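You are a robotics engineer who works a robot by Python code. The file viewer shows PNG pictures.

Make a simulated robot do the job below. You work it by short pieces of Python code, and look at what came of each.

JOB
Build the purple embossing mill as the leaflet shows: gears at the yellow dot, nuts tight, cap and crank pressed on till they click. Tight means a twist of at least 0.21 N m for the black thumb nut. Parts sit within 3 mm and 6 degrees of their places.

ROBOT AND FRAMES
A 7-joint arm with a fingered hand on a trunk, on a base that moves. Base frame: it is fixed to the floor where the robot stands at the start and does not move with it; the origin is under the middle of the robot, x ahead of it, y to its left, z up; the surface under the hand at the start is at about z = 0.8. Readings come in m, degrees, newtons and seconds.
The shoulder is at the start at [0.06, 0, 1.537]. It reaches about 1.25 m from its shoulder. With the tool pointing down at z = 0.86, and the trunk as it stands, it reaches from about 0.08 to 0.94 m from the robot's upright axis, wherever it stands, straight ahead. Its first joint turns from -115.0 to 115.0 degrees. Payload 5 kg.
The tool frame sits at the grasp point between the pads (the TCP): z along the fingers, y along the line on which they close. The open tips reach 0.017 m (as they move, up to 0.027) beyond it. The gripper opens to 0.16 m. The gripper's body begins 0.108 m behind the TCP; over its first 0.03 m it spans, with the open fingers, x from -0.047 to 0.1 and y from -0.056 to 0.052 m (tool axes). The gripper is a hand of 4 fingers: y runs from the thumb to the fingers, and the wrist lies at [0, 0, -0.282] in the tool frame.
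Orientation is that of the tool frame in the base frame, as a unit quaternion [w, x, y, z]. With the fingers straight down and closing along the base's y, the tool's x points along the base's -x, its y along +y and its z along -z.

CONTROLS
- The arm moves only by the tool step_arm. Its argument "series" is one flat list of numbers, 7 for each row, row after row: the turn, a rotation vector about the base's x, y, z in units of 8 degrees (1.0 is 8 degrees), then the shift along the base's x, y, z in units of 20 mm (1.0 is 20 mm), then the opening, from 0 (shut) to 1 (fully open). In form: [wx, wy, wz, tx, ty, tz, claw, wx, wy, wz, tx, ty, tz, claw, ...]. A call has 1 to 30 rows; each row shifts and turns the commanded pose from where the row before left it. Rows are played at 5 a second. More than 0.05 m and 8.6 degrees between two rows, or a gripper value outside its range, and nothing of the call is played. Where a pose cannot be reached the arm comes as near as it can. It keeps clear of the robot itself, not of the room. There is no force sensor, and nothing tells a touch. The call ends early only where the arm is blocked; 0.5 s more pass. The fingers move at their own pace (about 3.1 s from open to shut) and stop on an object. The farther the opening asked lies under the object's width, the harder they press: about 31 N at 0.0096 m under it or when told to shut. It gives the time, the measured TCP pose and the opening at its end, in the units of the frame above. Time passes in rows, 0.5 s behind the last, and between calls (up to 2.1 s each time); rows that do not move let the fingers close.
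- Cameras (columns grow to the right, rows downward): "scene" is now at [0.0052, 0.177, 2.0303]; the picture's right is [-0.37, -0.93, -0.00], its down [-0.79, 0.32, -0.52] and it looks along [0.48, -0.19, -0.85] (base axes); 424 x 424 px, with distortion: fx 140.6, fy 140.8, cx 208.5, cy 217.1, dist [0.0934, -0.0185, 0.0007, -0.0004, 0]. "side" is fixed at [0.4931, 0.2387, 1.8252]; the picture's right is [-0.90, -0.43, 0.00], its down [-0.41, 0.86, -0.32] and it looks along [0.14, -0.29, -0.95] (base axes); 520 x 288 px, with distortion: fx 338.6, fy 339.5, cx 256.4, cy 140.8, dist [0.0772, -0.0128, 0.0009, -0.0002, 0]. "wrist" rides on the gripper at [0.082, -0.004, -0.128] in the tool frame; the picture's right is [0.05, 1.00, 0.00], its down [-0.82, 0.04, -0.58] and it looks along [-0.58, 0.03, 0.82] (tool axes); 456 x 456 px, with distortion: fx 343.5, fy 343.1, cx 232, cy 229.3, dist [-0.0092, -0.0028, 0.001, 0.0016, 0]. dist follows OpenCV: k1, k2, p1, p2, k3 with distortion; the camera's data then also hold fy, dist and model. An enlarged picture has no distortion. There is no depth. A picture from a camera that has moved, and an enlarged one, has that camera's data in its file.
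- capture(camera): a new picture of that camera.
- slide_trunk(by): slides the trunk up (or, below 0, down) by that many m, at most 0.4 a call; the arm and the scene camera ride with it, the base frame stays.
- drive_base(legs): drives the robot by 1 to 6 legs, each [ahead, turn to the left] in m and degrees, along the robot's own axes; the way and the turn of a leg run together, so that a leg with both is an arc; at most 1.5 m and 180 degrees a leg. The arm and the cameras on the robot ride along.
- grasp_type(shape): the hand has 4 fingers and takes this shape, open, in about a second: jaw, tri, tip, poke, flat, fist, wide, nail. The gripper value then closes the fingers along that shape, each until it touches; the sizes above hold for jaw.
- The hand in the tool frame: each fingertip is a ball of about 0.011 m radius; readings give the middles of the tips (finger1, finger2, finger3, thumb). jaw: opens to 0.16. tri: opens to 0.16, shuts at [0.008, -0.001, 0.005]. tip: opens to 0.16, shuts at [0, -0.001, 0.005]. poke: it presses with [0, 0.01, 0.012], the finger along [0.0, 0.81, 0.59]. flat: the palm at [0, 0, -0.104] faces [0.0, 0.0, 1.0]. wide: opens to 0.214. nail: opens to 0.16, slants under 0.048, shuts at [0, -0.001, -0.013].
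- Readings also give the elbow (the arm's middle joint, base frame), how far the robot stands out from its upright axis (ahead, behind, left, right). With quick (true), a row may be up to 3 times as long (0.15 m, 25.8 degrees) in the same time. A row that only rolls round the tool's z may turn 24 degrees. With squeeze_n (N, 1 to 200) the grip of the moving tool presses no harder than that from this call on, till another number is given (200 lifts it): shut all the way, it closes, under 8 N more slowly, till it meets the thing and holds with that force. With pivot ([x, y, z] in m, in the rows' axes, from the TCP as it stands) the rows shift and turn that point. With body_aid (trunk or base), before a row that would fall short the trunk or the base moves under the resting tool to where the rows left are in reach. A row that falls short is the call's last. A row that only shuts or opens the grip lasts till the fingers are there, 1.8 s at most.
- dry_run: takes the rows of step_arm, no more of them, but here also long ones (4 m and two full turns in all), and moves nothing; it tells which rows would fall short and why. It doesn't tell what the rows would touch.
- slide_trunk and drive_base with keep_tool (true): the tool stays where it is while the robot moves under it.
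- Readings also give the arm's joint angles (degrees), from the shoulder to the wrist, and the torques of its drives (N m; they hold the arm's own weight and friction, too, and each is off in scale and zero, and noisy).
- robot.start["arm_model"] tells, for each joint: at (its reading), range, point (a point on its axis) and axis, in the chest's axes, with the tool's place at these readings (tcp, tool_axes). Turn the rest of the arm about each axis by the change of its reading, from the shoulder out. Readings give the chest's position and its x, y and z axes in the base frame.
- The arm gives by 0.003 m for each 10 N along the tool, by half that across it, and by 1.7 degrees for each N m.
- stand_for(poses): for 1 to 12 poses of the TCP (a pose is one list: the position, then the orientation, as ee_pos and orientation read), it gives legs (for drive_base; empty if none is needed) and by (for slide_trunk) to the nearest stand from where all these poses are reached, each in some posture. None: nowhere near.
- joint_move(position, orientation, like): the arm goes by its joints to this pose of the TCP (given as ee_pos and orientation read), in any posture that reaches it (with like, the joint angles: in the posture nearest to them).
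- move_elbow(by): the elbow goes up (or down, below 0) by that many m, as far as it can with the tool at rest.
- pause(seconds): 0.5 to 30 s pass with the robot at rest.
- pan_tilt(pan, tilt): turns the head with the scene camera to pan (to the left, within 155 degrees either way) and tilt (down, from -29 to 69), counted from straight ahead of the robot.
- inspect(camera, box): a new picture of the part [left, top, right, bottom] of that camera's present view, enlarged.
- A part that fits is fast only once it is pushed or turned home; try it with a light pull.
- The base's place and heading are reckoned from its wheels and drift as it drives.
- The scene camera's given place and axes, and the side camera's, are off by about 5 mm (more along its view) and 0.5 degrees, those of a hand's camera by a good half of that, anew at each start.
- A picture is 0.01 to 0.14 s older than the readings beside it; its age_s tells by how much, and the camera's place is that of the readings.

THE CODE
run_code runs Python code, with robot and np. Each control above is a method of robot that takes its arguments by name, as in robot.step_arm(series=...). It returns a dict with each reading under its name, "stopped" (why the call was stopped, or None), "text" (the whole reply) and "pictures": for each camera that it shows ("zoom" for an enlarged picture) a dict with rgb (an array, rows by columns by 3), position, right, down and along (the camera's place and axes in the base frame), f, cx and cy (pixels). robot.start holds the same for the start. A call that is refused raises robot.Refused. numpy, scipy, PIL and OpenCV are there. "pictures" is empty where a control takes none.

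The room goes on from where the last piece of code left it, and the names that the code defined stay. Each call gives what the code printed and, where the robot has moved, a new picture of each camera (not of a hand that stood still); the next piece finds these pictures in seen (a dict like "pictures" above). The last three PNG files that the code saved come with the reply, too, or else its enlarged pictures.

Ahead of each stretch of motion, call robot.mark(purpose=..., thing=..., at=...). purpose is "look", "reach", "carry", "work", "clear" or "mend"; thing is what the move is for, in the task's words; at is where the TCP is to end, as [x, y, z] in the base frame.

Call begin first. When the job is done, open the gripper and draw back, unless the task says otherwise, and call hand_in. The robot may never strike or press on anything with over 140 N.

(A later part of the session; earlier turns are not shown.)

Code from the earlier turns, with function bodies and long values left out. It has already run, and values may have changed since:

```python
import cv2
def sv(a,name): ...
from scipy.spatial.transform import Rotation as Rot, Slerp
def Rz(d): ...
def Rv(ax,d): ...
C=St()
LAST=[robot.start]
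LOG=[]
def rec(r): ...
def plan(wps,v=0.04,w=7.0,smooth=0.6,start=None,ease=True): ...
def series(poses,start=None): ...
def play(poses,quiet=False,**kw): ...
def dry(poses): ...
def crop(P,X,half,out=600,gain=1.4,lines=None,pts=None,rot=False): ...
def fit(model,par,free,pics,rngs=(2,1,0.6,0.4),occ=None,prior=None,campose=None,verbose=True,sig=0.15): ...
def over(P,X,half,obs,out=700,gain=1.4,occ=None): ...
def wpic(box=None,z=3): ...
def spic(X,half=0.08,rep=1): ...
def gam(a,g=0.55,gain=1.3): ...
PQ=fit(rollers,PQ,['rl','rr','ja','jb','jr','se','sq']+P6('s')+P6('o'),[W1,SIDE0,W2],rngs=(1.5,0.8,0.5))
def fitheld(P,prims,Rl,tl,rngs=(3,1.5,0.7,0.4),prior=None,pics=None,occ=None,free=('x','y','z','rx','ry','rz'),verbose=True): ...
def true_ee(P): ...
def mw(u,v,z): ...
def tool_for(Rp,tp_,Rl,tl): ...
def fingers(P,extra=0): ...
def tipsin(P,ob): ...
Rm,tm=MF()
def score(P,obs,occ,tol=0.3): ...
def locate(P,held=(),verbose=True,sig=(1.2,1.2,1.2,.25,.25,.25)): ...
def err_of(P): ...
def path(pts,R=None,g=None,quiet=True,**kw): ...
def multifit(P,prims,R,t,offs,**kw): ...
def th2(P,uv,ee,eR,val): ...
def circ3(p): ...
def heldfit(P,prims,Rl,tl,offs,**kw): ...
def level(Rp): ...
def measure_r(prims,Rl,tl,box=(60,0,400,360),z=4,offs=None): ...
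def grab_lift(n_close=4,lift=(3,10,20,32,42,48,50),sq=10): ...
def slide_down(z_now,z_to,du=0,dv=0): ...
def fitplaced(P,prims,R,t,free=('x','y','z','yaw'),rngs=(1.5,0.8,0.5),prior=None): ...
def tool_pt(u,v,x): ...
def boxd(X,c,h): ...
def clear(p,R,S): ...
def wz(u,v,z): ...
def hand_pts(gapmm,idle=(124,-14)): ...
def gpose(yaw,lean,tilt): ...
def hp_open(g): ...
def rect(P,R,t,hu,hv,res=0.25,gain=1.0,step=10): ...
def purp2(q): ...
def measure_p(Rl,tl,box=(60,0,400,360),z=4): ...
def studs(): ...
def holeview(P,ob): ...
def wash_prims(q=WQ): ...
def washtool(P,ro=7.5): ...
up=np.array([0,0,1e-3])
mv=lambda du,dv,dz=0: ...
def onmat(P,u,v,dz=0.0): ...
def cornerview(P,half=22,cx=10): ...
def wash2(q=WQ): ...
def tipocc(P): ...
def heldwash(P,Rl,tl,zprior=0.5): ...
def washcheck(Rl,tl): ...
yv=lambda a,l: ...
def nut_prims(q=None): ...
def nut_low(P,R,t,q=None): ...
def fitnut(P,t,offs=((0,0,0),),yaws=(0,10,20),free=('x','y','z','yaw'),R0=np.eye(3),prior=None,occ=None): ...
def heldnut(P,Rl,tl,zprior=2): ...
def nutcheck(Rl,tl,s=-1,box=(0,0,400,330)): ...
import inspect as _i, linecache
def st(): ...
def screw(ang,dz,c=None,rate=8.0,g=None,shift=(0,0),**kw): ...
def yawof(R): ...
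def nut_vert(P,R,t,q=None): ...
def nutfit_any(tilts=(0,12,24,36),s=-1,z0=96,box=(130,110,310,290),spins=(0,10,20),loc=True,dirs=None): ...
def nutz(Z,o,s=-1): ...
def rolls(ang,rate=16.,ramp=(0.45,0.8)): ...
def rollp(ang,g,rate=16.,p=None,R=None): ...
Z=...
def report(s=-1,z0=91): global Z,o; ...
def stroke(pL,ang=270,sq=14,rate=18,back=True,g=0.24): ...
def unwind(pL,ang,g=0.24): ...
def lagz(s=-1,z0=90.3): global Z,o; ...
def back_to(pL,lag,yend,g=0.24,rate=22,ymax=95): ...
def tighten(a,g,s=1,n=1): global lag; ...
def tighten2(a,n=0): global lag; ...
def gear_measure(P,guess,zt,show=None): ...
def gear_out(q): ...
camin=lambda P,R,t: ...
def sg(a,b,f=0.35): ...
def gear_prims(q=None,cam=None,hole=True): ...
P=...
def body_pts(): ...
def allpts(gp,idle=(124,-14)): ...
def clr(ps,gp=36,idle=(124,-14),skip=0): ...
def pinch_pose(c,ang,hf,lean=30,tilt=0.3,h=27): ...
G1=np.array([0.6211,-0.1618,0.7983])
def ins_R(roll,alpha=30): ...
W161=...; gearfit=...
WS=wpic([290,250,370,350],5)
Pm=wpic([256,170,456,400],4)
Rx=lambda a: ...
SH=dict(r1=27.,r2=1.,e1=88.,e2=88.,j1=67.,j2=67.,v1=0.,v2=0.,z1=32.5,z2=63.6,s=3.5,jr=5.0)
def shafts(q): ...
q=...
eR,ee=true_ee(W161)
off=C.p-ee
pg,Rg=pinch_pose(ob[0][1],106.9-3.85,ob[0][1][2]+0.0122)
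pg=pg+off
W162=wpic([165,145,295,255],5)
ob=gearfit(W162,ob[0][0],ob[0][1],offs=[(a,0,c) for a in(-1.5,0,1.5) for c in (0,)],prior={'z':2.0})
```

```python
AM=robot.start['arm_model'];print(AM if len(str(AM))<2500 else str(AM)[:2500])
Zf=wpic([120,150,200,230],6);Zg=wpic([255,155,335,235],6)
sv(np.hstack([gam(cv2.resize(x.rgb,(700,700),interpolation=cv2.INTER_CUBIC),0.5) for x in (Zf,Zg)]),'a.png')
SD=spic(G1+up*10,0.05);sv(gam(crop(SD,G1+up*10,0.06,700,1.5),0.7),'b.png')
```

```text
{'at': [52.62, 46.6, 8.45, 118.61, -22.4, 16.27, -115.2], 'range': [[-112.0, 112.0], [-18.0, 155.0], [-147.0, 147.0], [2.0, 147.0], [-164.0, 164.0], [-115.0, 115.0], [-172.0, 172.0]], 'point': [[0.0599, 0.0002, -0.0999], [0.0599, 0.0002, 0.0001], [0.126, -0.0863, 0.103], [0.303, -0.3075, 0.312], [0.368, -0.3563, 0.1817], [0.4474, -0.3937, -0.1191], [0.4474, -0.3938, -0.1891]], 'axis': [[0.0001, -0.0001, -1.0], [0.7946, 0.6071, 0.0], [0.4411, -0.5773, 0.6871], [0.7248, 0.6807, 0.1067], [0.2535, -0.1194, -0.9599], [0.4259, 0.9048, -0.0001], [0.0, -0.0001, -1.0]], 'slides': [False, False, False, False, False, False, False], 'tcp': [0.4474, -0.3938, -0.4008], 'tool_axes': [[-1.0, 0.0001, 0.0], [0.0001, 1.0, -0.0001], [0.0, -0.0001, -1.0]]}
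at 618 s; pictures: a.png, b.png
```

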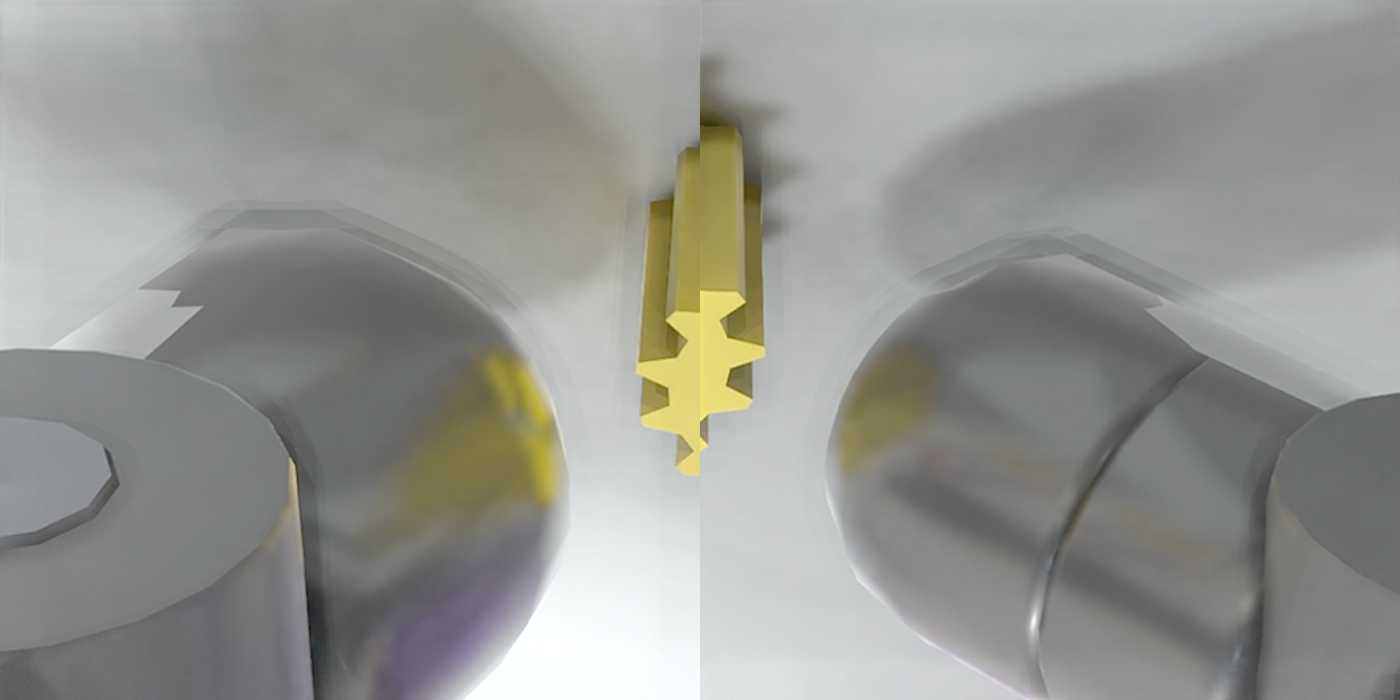

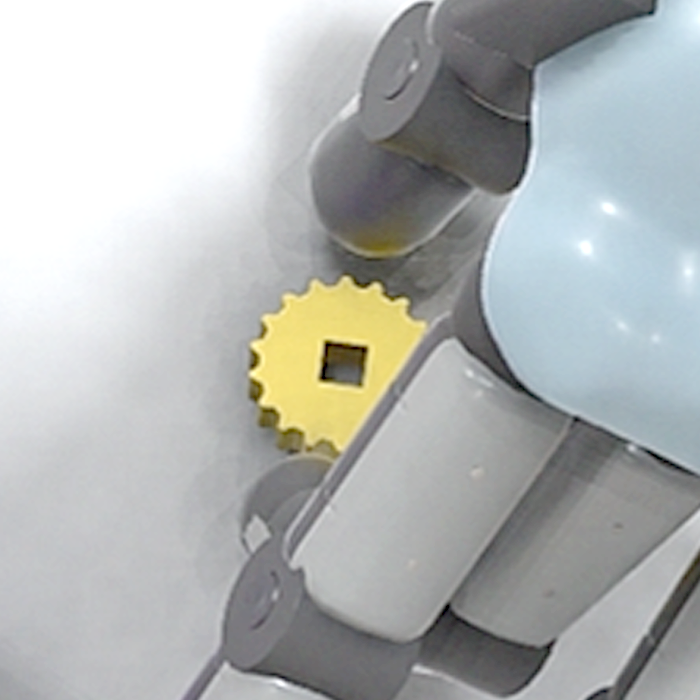

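```python
seenw=set()
for r in LOG:
    if r.get('shape')=='nail':
        t=np.array(r['fingertips'])*1000;k=round((t[1,1]-t[3,1]-24)/2.5)
        if k not in seenw:
            seenw.add(k);print(r['t'],r['grip_width'],np.round(t[1],1),np.round(t[3],1),'gap',round(t[1,1]-t[3,1]-24,1),'idle',np.round(t[0],0))
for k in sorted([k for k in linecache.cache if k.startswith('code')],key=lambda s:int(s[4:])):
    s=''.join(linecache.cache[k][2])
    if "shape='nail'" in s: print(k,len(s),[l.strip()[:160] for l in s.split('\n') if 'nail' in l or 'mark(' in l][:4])
```

```text
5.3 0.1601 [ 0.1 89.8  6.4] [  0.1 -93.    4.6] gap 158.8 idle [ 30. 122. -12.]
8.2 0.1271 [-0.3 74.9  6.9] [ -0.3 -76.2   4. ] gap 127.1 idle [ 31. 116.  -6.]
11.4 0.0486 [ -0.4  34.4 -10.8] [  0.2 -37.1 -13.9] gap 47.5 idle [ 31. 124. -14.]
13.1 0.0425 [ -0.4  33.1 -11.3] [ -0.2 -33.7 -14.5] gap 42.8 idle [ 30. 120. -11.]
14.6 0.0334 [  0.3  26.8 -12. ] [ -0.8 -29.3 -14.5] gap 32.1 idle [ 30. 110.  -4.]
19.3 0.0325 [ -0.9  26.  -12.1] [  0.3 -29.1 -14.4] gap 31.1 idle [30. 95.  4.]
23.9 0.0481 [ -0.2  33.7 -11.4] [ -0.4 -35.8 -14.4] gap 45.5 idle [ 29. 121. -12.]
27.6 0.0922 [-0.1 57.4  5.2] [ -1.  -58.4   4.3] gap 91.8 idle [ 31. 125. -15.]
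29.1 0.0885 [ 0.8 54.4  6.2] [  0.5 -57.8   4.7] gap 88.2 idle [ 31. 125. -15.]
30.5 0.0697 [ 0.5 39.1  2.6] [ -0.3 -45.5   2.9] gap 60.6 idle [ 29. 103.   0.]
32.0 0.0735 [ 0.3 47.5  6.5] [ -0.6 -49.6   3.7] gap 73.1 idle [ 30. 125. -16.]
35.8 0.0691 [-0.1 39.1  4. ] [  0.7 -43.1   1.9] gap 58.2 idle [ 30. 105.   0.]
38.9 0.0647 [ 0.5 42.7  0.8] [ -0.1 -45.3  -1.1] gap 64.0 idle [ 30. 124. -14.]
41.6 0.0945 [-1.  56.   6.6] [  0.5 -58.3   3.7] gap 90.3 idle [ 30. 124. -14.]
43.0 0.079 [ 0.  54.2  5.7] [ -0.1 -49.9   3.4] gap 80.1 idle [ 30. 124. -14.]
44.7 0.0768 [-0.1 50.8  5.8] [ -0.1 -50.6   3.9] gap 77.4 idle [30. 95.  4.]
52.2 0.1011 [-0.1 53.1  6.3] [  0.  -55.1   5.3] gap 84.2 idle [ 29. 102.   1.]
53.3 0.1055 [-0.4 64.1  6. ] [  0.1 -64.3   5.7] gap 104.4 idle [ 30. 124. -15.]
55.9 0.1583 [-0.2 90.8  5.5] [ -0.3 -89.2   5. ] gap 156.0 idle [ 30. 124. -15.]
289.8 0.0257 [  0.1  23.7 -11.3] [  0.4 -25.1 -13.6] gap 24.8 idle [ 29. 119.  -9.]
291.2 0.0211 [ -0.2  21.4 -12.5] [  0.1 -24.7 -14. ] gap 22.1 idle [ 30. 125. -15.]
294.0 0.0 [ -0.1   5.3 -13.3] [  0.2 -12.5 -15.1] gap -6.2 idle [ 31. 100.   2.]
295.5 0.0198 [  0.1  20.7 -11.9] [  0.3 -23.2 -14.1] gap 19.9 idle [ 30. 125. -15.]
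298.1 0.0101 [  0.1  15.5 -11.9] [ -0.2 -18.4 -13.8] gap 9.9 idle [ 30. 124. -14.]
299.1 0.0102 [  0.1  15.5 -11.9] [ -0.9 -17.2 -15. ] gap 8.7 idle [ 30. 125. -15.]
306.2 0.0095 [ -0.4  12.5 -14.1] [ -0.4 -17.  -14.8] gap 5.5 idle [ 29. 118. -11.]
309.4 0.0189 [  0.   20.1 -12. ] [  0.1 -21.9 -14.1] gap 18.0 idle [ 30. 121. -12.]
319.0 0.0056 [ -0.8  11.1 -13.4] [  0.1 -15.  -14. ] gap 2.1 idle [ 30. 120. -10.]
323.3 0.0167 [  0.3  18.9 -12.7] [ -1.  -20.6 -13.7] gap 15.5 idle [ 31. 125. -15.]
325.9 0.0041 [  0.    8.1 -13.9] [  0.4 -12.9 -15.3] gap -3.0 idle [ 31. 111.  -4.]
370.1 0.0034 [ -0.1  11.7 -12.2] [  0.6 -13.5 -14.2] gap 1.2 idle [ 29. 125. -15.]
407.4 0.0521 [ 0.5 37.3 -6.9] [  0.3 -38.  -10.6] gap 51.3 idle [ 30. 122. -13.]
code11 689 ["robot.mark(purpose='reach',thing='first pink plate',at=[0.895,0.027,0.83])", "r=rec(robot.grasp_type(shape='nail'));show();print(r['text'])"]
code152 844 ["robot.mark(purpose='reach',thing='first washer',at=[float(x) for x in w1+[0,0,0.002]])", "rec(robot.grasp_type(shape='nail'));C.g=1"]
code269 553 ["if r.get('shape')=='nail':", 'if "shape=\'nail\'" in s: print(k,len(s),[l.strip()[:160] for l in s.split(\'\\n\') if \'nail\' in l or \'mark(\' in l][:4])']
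at 618 s; pictures: none, as the robot has not moved
```

```python
def nail_pts(gp,idle=(124,-14)):
    h=gp/2+12;S=[]
    def chain(pts,rs):
        for a,b,r0,r1 in zip(pts[:-1],pts[1:],rs[:-1],rs[1:]):
            for f in np.linspace(0,1,7):S.append((*(np.array(a)*(1-f)+np.array(b)*f),r0*(1-f)+r1*f))
    t=np.array([0,-h-1,-14.3]);chain([t,t+[0,-21,-13],t+[0,-36,-46],[0,-45,-110]],[13.5,16,18,18])
    t=np.array([0,h-1,-11.8]);chain([t,t+[0,21,-13],t+[0,36,-46],[0,45,-110]],[11.5,14,16,16])
    for x in(30,-30):chain([[x,idle[0],idle[1]],[x,(idle[0]+40)/2+15,-65],[x,40,-115]],[12.5,15,16])
    return np.vstack([np.array(S),body_pts()])
def clrn(ps,gp=36,idle=(124,-14),S=None):
    S=nail_pts(gp,idle) if S is None else S
    a=[clear(p,R,S) for p,R,g in ps];print('mill',[round(x[0]) for x in a]);print('table',[round(x[1]) for x in a]);return min(x[0] for x in a)
Rg=gpose(-86.9,0,0);pg=G1+[0,0.001,0.002]
robot.mark(purpose='mend',thing='first yellow gear (pinch sat too high, come again upright)',at=[float(x) for x in pg])
ps1=plan([(C.p+up*14,gpose(14,27,0.3),0.3,0.008),(mw(205,-58,42),gpose(0,12,0),0.45)],v=0.02,w=7)
clr(ps1,50)
s0=ps1[-1]
ps2=plan([(mw(228,-56,44),gpose(-35,3,0),0.55),(mw(205,-53,36),gpose(-72,0,0),0.3),(pg+up*26,Rg,0.26,0.012)],v=0.015,w=7.5,start=(s0[0],s0[1],1))
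m=clrn(ps2);clr(ps2,160);dry(ps1+ps2)
if m>12:
    play(ps1,quiet=True);rec(robot.grasp_type(shape='nail'));C.g=1
    ps2=[(p,R,0.26) for p,R,g in ps2];play(ps2,quiet=True);st();print(LAST[0]['fingertips'])
    W163=wpic([160,130,300,270],5)
    ob=gearfit(W163,Rz(106.9),G1,offs=[(a,b,0) for a in(-2,0,2) for b in(-3,-1,1,3)],prior={'z':2.0});tipsin(W163,[(Rz(3.1),ob[0][1])])
    sv(over(W163,ob[0][1]+up*8,0.028,ob,700,1.3),'a.png')
```

```text
mill [14, 12, 8, 10, 20, 19, 18]
table [13, 21, 30, 40, 48, 52, 52]
mill [14, 12, 0, 7, 20, 13, 4, 5, 13, 23, 32, 34, 34, 29, 24, 23]
table [52, 54, 56, 57, 57, 57, 56, 55, 54, 53, 50, 45, 39, 33, 30, 30]
mill [15, 14, 2, 8, 16, 14, 5, 7, 15, 25, 33, 35, 35, 29, 24, 23]
table [54, 56, 57, 58, 59, 59, 58, 57, 56, 54, 52, 46, 40, 34, 31, 31]
23 rows: every row is in reach
at 618 s; pictures: scene, wrist, side
```

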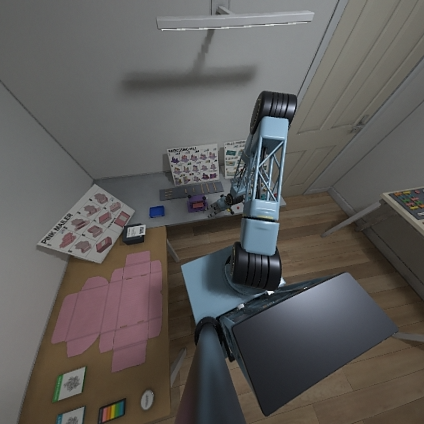

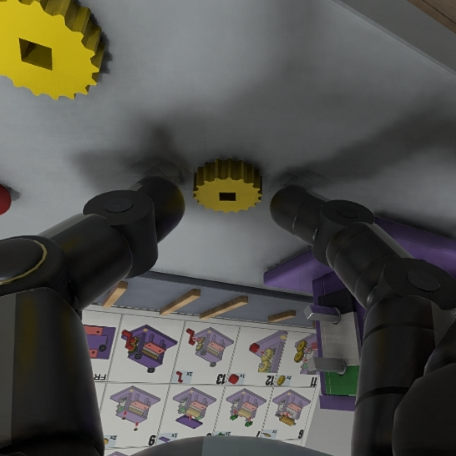

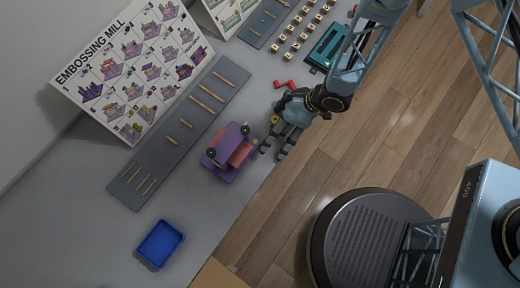

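```python
ps1=plan([(C.p+up*15+mv(3,-1),gpose(15,27,0.3),0.3,0.008),(mw(222,-62,42),gpose(6,10,0),0.45)],v=0.02,w=7)
clr(ps1,50)
s0=ps1[-1]
ps2=plan([(mw(244,-58,44),gpose(-14,4,0),0.55),(mw(240,-55,42),gpose(-48,0,0),0.4),(mw(205,-53,34),gpose(-76,0,0),0.3),(pg+up*26,Rg,0.26,0.012)],v=0.015,w=7.5,start=(s0[0],s0[1],1))
m=clrn(ps2);clr(ps2,160);dry(ps1+ps2);clrn([(pg,Rg,0)])
if m>12:
    play(ps1,quiet=True);rec(robot.grasp_type(shape='nail'));C.g=1
    ps2=[(p,R,0.26) for p,R,g in ps2];play(ps2,quiet=True);st();print(LAST[0]['fingertips'])
    W163=wpic([160,130,300,270],5)
    ob=gearfit(W163,Rz(106.9),G1,offs=[(a,b,0) for a in(-2,0,2) for b in(-3,-1,1,3)],prior={'z':2.0});tipsin(W163,[(Rz(3.1),ob[0][1])])
    sv(over(W163,ob[0][1]+up*8,0.028,ob,700,1.3),'a.png')
```

```text
mill [15, 15, 16, 23, 34, 40, 40]
table [13, 20, 30, 40, 48, 53, 53]
mill [35, 31, 24, 25, 31, 30, 22, 21, 23, 28, 34, 39, 39, 37, 29, 24, 23]
table [53, 55, 57, 57, 58, 58, 58, 57, 56, 54, 52, 49, 44, 38, 33, 30, 30]
mill [37, 33, 26, 26, 31, 30, 23, 23, 24, 29, 35, 40, 40, 38, 29, 24, 23]
table [55, 57, 58, 59, 59, 59, 59, 59, 57, 55, 53, 50, 46, 40, 34, 31, 31]
24 rows: every row is in reach
mill [2]
table [4]
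t 624.0 cmd [171.8 -51.   14.2] err [ 2.1 -0.5  0.5] rot [ 0.  -0.2 -0.3] gap 40.8 tau [0.98, -38.11, -1.46, -6.26, -0.03, -0.18, 0.13] None
[[0.0296, 0.1219, -0.0131], [-0.0003, 0.0312, -0.0124], [-0.0299, 0.1231, -0.0128], [0.0, -0.0336, -0.0137]]
[187, 187, 187, 62, 48, 45] [ 0.6215 -0.1609  0.7983] yaw 107.01
tips in part frame [array([31.2, -2.9, 38.2]), array([-33.6,  -2.1,  39.4])]
at 624 s; pictures: scene, wrist, side, a.png
```

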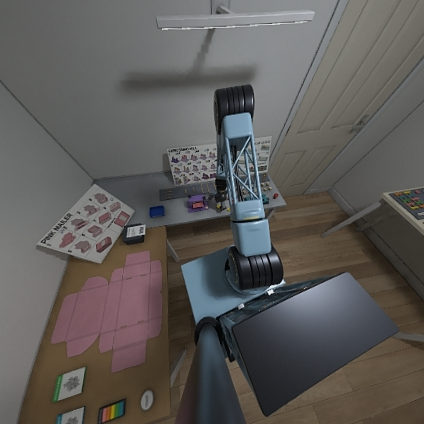

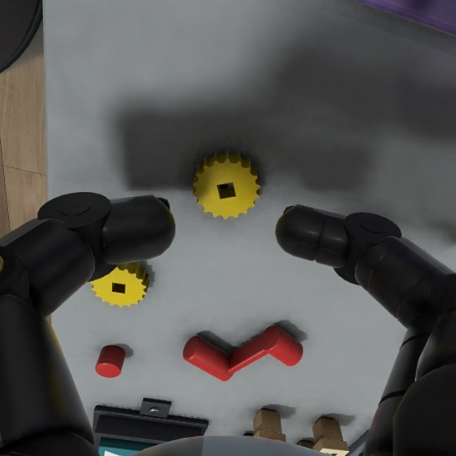

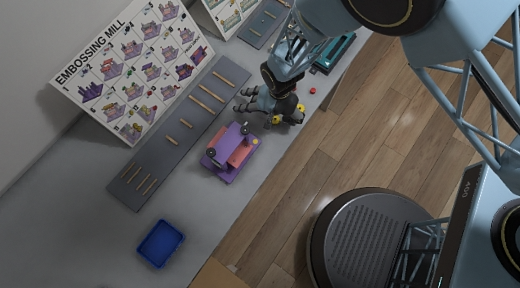

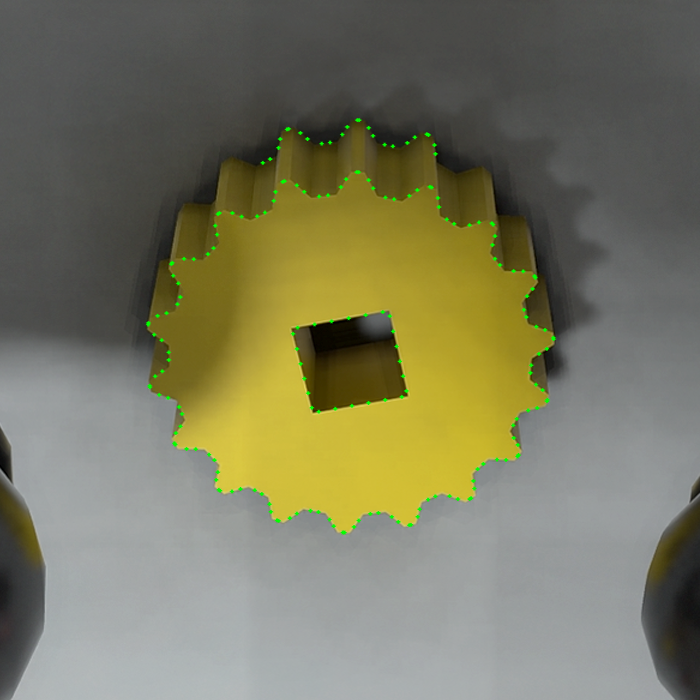

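```python
WK2=wpic([175,315,315,390],6);WC2=wpic([85,335,135,385],6);WG2b=wpic([85,255,155,315],6)
eR,ee=true_ee(W163)
pg=ob[0][1]+(C.p-ee)-Rg@[0,-0.0003,0.0]+up*0.3
print(np.round((pg-C.p)*1000,1))
play(plan([(pg+up*9,Rg,0.255),(pg,Rg,0.25,0.004)],v=0.008),quiet=True);st();print(LAST[0]['fingertips'])
W164=wpic([160,150,300,270],5)
ob=gearfit(W164,ob[0][0],ob[0][1],offs=[(0,b,0) for b in(-1.5,0,1.5)],prior={'z':2.0});tipsin(W164,[(Rz(3.1),ob[0][1])])
sv(over(W164,ob[0][1]+up*8,0.03,ob,700,1.5),'a.png')
```

```text
[  0.1   2.4 -25.5]
t 625.7 cmd [169.4 -51.3 -11.3] err [ 0.9 -0.4 -1.5] rot [ 0.  -0.2 -0.2] gap 41.0 tau [0.89, -38.66, -0.83, -6.73, 0.05, -0.07, 0.15] None
[[0.0296, 0.1219, -0.0131], [-0.0003, 0.0312, -0.0124], [-0.0299, 0.1231, -0.0128], [0.0003, -0.0338, -0.0141]]
[185, 185, 57] [ 0.6209 -0.1613  0.7992] yaw 106.94
tips in part frame [array([31.4, -0.6, 12.9]), array([-33.6,   0.4,  14.4])]
at 626 s; pictures: scene, wrist, side, a.png
```

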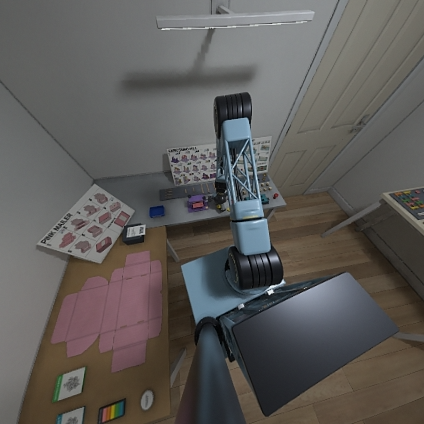

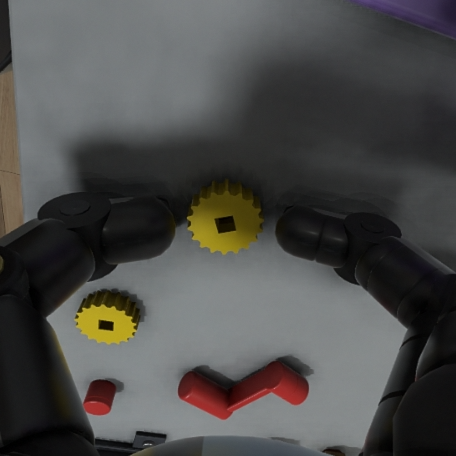

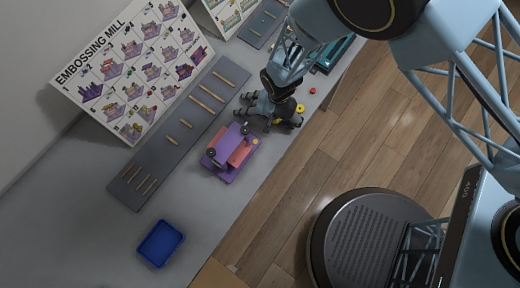

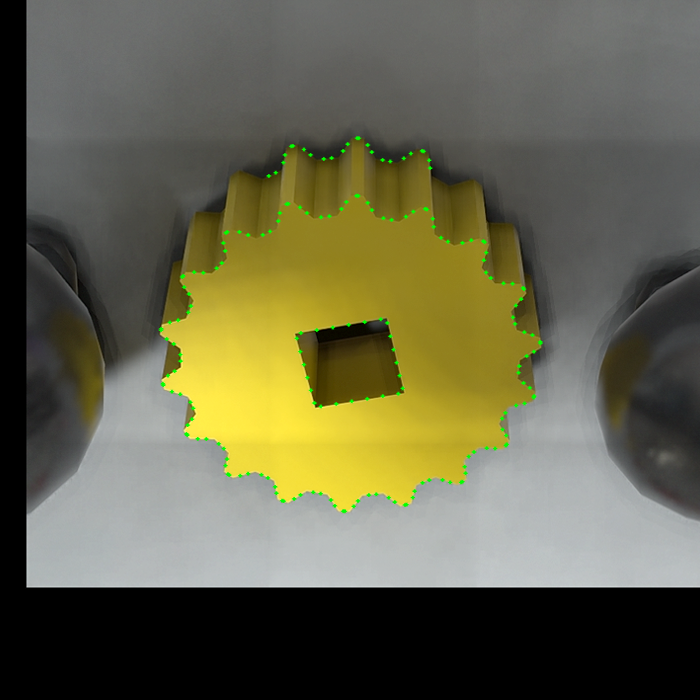

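```python
play([(C.p-up*1.7,C.R,0.25)],quiet=True);st()
eR,ee=true_ee(W164);Rl=eR.T@ob[0][0];tl=eR.T@(ob[0][1]-ee+up*1.3)*1000;print(tl)
robot.mark(purpose='carry',thing='first yellow gear',at=[float(x) for x in mw(70,0,32)])
grab_lift(n_close=3,lift=(2,7,14,21,26),sq=10)
def heldgear(P,Rl,tl,offs=((0,0,0),(0,0,1.2),(0,0,-1.2),(1,0,0),(-1,0,0),(0,1,0),(0,-1,0)),rots=(0,),spins=(0,)):
    best=[];eR,ee=true_ee(P)
    for d in offs:
      for a in rots:
       for sp in spins:
        R0=Rv([0,1,0],a)@Rl@Rz(sp);piv=tl+Rl@[0,0,10];t0=piv-R0@[0,0,10]+d
        pr=gear_prims(cam=camin(P,eR@R0,ee+eR@t0/1000))
        R_,t_,o=fitheld(P,pr,R0,t0,rngs=(1.2,0.7,0.4,0.3),prior={'z':3,'rx':8,'ry':8,'rz':8},verbose=False,occ=tipocc(P));best.append((score(P,o,tipocc(P)),R_,t_,o))
    best.sort(key=lambda a:-a[0]);o=best[0][3];R_,t_=best[0][1:3]
    ang=np.degrees(np.arctan2(*(R_.T@[0,1,0])[[1,0]]))
    print([round(b[0]) for b in best[:6]],'gear in tool',np.round(t_,2),'axis in tool',np.round(R_[:,2],3),'pinch angle',round(ang,1));return best[0][1:]
W165=wpic([160,160,300,280],5)
Rl,tl,ob=heldgear(W165,Rl,tl);tipsin(W165,ob)
sv(over(W165,ob[0][1]+up*8,0.028,ob,700,1.5),'a.png')
```

```text
t 626.3 cmd [169.4 -51.3 -13. ] err [ 0.5  0.1 -0.3] rot [ 0.  -0.2 -0.2] gap 41.0 tau [0.09, -39.25, -1.48, -5.72, 0.02, 0.04, 0.25] None
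[ 0.11956471 -0.2245989  -0.86376424]
t 628.3 stop None pos [0.6216, -0.1598, 0.825] err mm [ 0.4 -1.4 -0.1] rot err [ 0.   -0.16 -0.18] grip 0.025
 tips [[0.0296, 0.1013, 0.0018], [0.0007, 0.0215, -0.0121], [-0.0297, 0.1064, -0.0006], [-0.0002, -0.026, -0.0139]] 
 q [12.0, 54.4, -4.8, 111.9, 16.3, 14.2, -33.4] tau [0.46, -37.81, -1.26, -6.26, 0.05, 0.03, 0.26] chest z 1.2861
[135, 135, 135, 135, 135, 135] gear in tool [ 0.43 -0.75 -0.6 ] axis in tool [-0.003 -0.046 -0.999] pinch angle -104.9
tips in part frame [array([ -5.6, -22.1,  10.5]), array([ 5.8, 23.9, 14.5])]
at 628 s; pictures: scene, wrist, side, a.png
```

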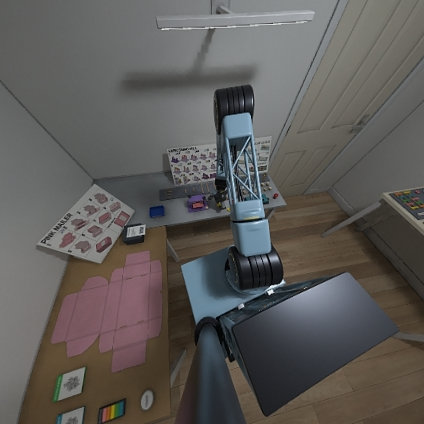

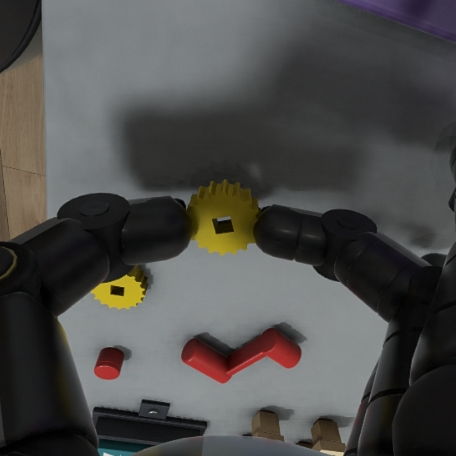

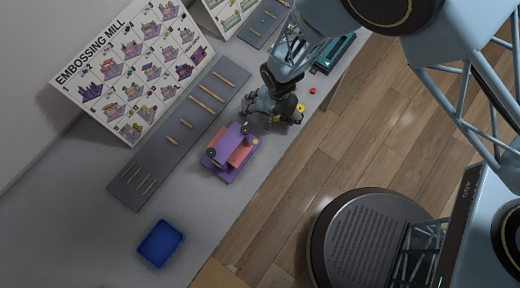

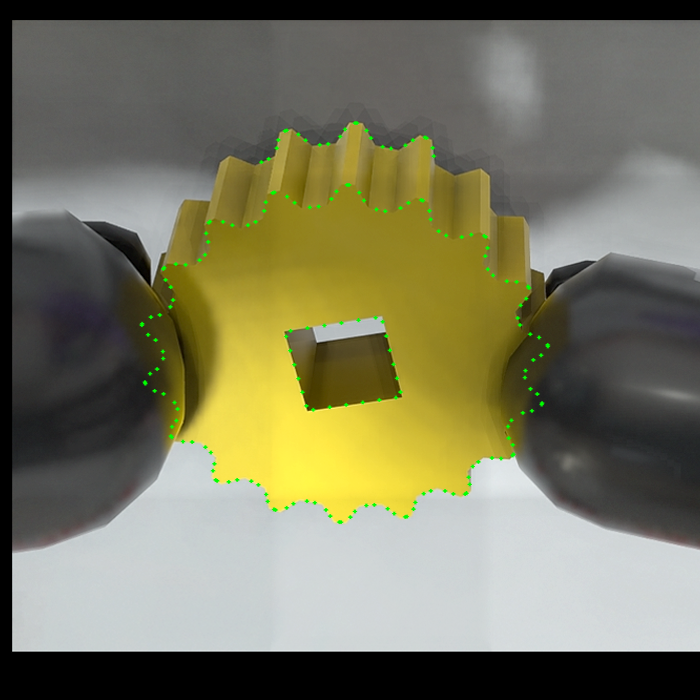

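```python
def gear_R(roll,Rl,tau):
    """gear frame for a shaft turned by roll; the flat normal nearest the pinch goes to +v; tilted by tau about the pinch line"""
    a=Rl.T@[0,1,0];k=np.round(np.degrees(np.arctan2(a[1],a[0]))/90)*90
    B=Rm@Rx(roll)@np.array([[0,0,1],[1,0,0],[0,1,0.]])@Rz(-k)
    ax=B@a;R=Rv(ax,tau)@B
    return R if R[2,2]>=0 else Rv(ax,-tau)@B
def gear_tool(u,v,z,roll,tau): return tool_for(gear_R(roll,Rl,tau),mw(u,v,z),Rl,tl)
pE,RE=gear_tool(94,0,32.3,31.3,13);print(pE,np.round(Rm.T@RE,2))
Rh=Slerp([0,1],Rot.from_matrix([C.R,RE]))(0.55).as_matrix()
p1,_=gear_tool(108,-1,36,31.3,13)
ps=plan([(mw(148,-28,48),Rh,0),(p1,RE,0,0.012),(pE,RE,0,0.006)],v=0.02,w=7)
dry(ps);clrn(ps,24,(95,4))
tests=[(*gear_tool(u,0,32.3,r,t),0) for u,r,t in((88,31.3,13),(78,31.3,13),(66.5,31.3,13),(66.5,17,13),(66.5,17,20))]
clrn(tests,24,(95,4));print(robot.dry_run(series=series([ps[6],ps[-1]]+tests))['text'][:200])
for nm,S in(('thumb',nail_pts(24)[:21]),('finger',nail_pts(24)[21:42])):print(nm,[round(clear(p,R,np.vstack([S,S,S]))[0]) for p,R,g in tests])
print('wrist',Rm.T@(pE-RE[:,2]*0.282-tm)*1000)
Zs=wpic([230,395,370,456],5);sv(gam(Zs.rgb,0.7),'a.png')
SD=spic(np.array([0.66,-0.42,0.81]),0.1);sv(gam(SD.rgb,0.8),'b.png')
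```

```text
[ 0.68547696 -0.09242186  0.84405968] [[-0.23 -0.05 -0.97]
 [-0.28  0.96  0.02]
 [ 0.93  0.28 -0.23]]
16 rows: every row is in reach
mill [24, 27, 33, 35, 37, 40, 40, 41, 38, 33, 28, 24, 19, 15, 13, 13]
table [13, 18, 23, 29, 34, 40, 43, 42, 40, 38, 36, 27, 22, 21, 20, 20]
mill [10, 6, 0, 1, 1]
table [20, 20, 20, 6, 7]
every row is in reach
fingertips at the last pose, as now bent (base frame): [[0.791, -0.067, 0.873], [0.709, -0.082, 0.847], [0.795, -0.091, 0.817], [0.662, -0.077, 0.846]]
thumb [10, 6, 2, 2, 2]
finger [10, 7, 0, 1, 1]
wrist [367.75583285  -5.16107412  97.2486804 ]
at 628 s; pictures: scene, wrist, side, a.png, b.png
```

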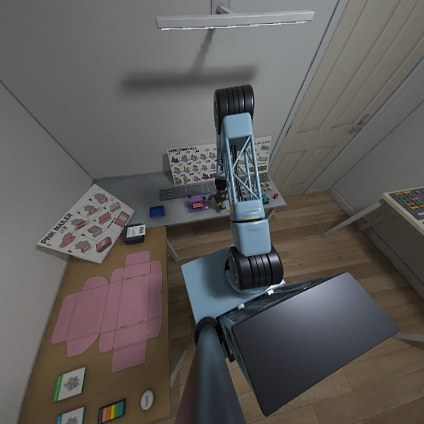

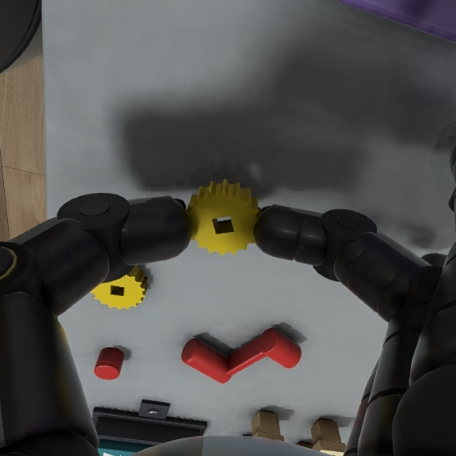

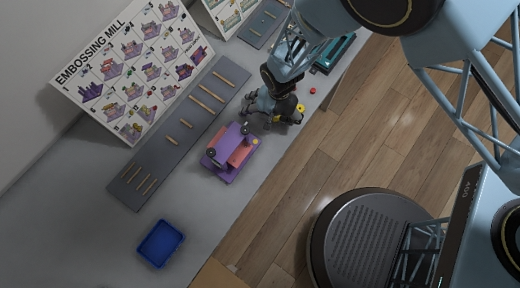

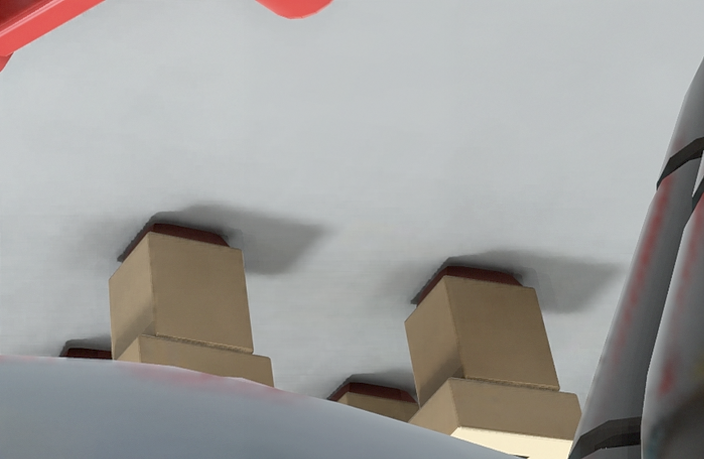

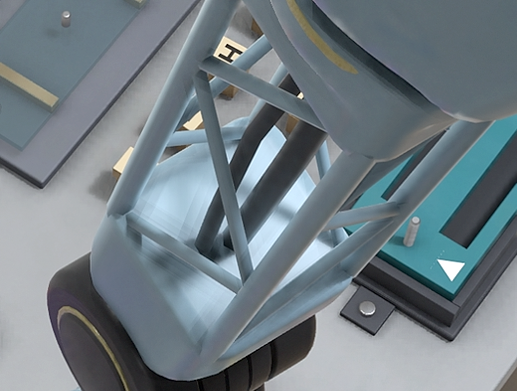

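```python
def ray(P,uv):
    d=P.R@np.array([(uv[0]-P.cx)/P.f,(uv[1]-P.cy)/P.f,1.]);return d/np.linalg.norm(d)
def onz(P,uv,z):
    d=ray(P,uv);return P.p+d*(z-P.p[2])/d[2]
b=onz(Zs,(445,275),0.8013);d=ray(Zs,(460,428));s=np.linalg.norm(b[:2]-Zs.p[:2])/np.linalg.norm(d[:2]);top=Zs.p+d*s
print('stamp at',np.round(Rm.T@(b-tm)*1000),'height',round((top[2]-0.7983)*1000));print(np.round(Rm.T@(onz(Zs,(150,230),0.8013)-tm)*1000))
if top[2]-0.7983<0.05:
    play(ps,quiet=True);st();print(LAST[0]['joint angles'])
```

```text
stamp at [376.  89. -11.] height 27
[375.  33. -11.]
t 631.7 cmd [93.5  0.9 32. ] err [ 2.7  0.9 -2.3] rot [0.2 0.6 0. ] gap 22.7 tau [1.65, -42.52, 11.6, -2.97, 1.05, 1.77, 0.14] None
[56.5, 87.3, 34.2, 82.6, 30.5, 63.2, -71.0]
at 632 s; pictures: scene, wrist, side
```

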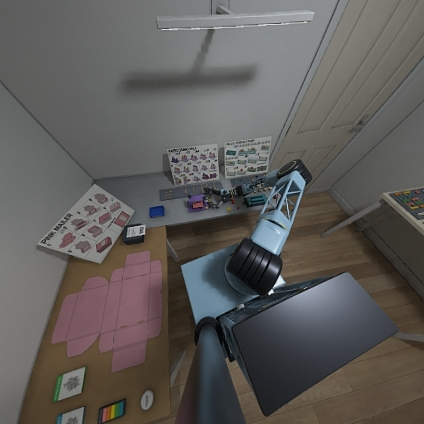

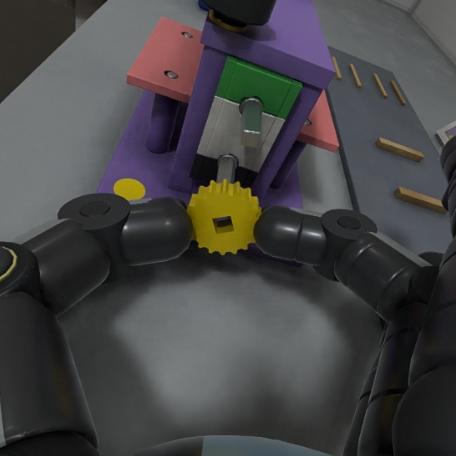

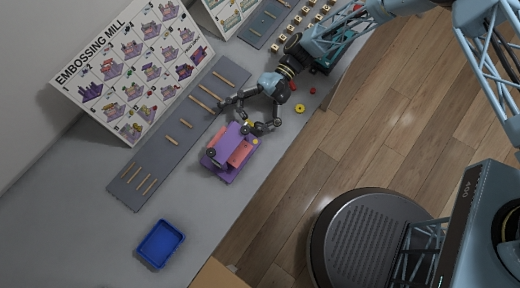

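```python
def gocc(R,t): return [(R,t,[('scyl',(0,0,5),2,16.3,5.2)])]
def gearcheck(k='1',box=(90,0,370,280),fitsh=False,rots=(0,),spins=(0,),extra=()):
    global Rl,tl,P,Z
    P=wpic(list(box),4);eR,ee=true_ee(P)
    locate(P,gocc(eR@Rl,ee+eR@tl/1000)+list(extra),verbose=True)
    Z=wpic([160,130,300,270],6);Z.p,Z.R=P.p.copy(),P.R.copy()
    Rl,tl,ob=heldgear(Z,Rl,tl,offs=((0,0,0),(0,0,1),(0,0,-1),(0.8,0,0),(-0.8,0,0)),rots=rots,spins=spins)
    R,t=ob[0][:2];m=Rm.T@(t-tm)*1000;ax=Rm.T@R[:,2];out=Rm.T@(t+R[:,2]*0.01-tm)*1000
    x=Rm.T@R[:,0];roll=(np.degrees(np.arctan2(x[2],x[1]))+45-SH['r'+k])%90-45
    if fitsh:
        q=fit(shafts,SH,['r'+k,'v'+k,'z'+k,'e2','z2'] if k=='1' else ['r2','v2','z2'],[P],rngs=(0.8,0.5,0.3),occ=gocc(R,t)+list(extra),prior={'r1':4,'r2':4})
    print('mouth u %.2f  dv %.2f  dz %.2f | outer dv %.2f dz %.2f | axis'%(m[0],m[1]-SH['v'+k],m[2]-SH['z'+k],out[1]-SH['v'+k],out[2]-SH['z'+k]),np.round(ax,3),'roll diff',round(roll,1),'arm err',err_of(P))
    sv(gam(over(P,mw(80,0,SH['z'+k]+6),0.034,ob+shafts(SH),900,1.3,occ=gocc(R,t)),0.75),'a.png');return ob
ob=gearcheck('1',fitsh=True)
Zn=wpic([190,0,290,50],6);sv(gam(Zn.rgb,0.6),'b.png')
```

```text
locate scores [622, 621, 621] TCP-read [ 0.19 -0.35 -0.73] rot [-0.06  0.03  0.15]
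[134, 134, 134, 134, 134] gear in tool [ 0.59 -0.76 -0.57] axis in tool [ 0.002 -0.031 -1.   ] pinch angle -105.0
r1=26.30(0.72) v1=-0.44(0.03) z1=31.77(0.06) e2=88.15(0.10) z2=62.94(0.04)
  wrist n=150 med=0.08mm
mouth u 96.91  dv 1.08  dz -2.64 | outer dv 0.59 dz -0.37 | axis [ 0.973 -0.049  0.227] roll diff 0.6 arm err [ 2.98  1.13 -2.99]
at 632 s; pictures: a.png, b.png
```

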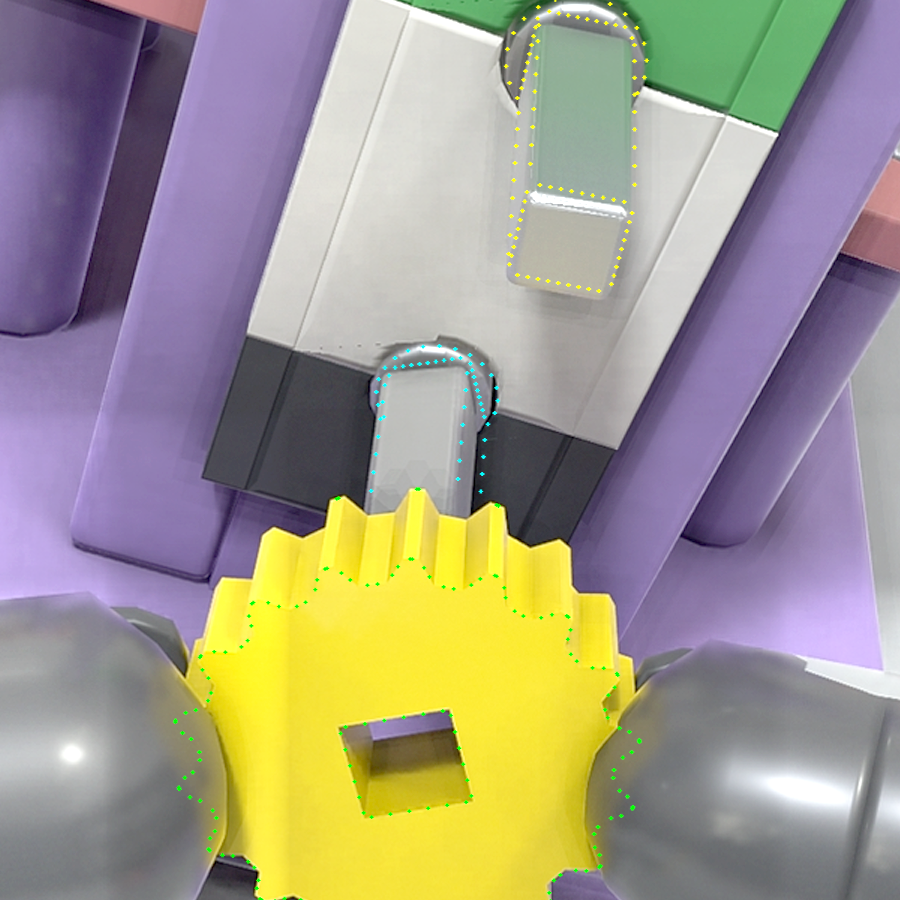

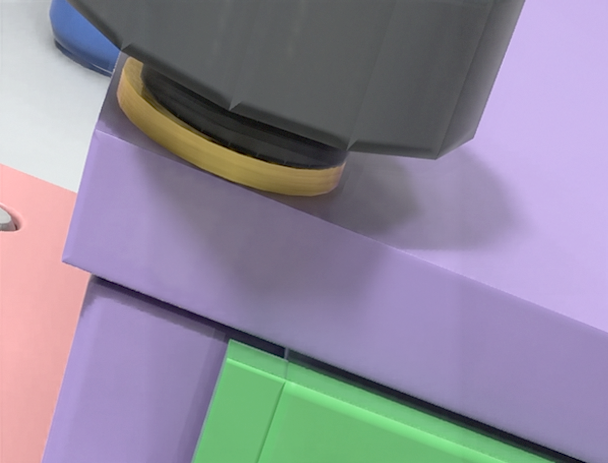

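```python
SH.update(v1=-0.4,z1=31.7,z2=63.0,v2=-0.2,r1=31.0,r2=7.5)
path([(-2,-0.8,1.6),(-4.5,-1.4,2.5),(-6.0,-1.4,2.6)]);st()
ob=gearcheck('1')
```

```text
t 632.7 cmd [87.5 -0.5 34.6] err [ 2.1 -0.5 -2.1] rot [ 0.1  0.6 -0.2] gap 22.7 tau [0.0, -41.65, 11.26, -2.95, 0.96, 1.68, 0.16] None
locate scores [579, 579, 579] TCP-read [ 0.65 -0.41  0.38] rot [-0.07 -0.01  0.17]
[132, 132, 132, 132, 132] gear in tool [ 0.59 -0.76 -0.56] axis in tool [ 0.002 -0.031 -1.   ] pinch angle -105.0
mouth u 90.36  dv -0.80  dz 1.66 | outer dv -1.28 dz 3.93 | axis [ 0.973 -0.048  0.227] roll diff 0.8 arm err [ 2.43  0.25 -1.68]
at 633 s; pictures: scene, wrist, side, a.png
```

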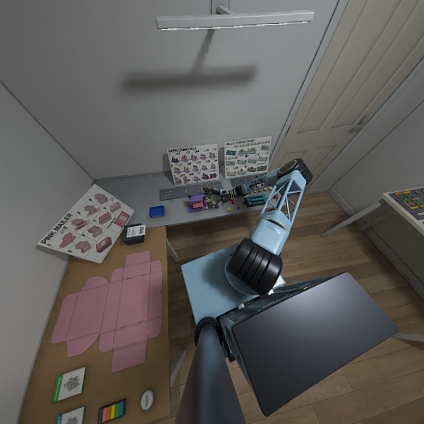

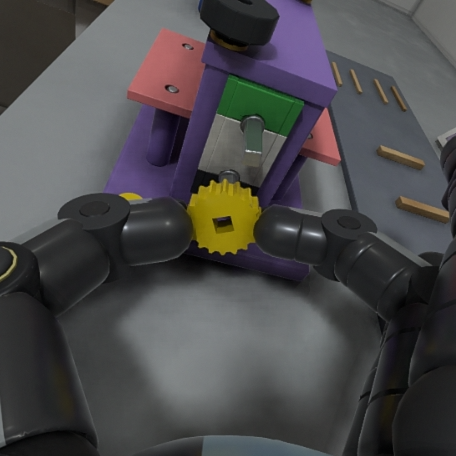

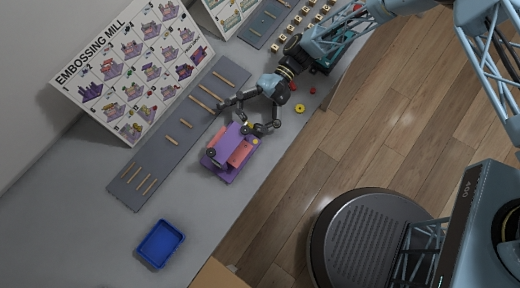

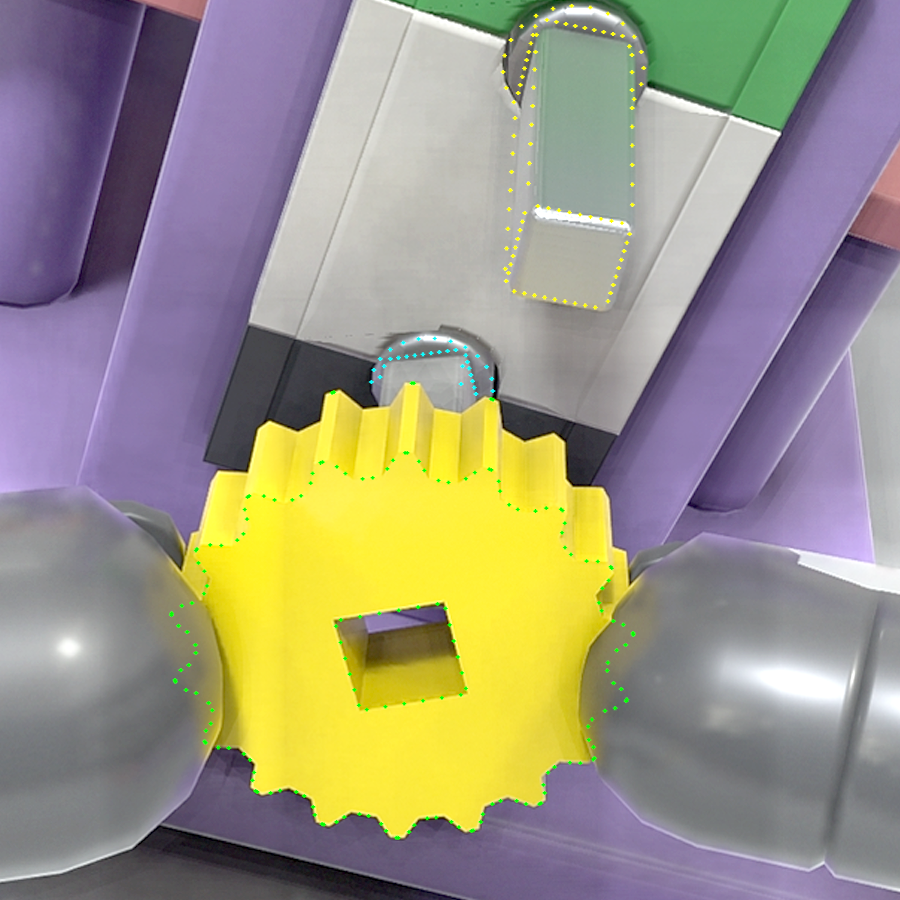

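```python
path([(-0.9,0.35,-0.5)]);st()
ob=gearcheck('1')
```

```text
t 633.3 cmd [86.6 -0.2 34.1] err [ 2.2 -1.4 -1.5] rot [ 0.1  0.6 -0.2] gap 22.7 tau [1.24, -42.06, 12.01, -3.09, 1.08, 1.8, -0.03] None
locate scores [592, 591, 591] TCP-read [ 1.35 -0.55 -1.03] rot [-0.02  0.07  0.11]
[133, 133, 133, 133, 133] gear in tool [ 0.58 -0.76 -0.54] axis in tool [ 0.002 -0.032 -1.   ] pinch angle -105.0
mouth u 89.54  dv -0.63  dz 0.33 | outer dv -1.12 dz 2.60 | axis [ 0.973 -0.049  0.227] roll diff 0.8 arm err [ 2.53  0.07 -2.5 ]
at 633 s; pictures: scene, wrist, side, a.png
```

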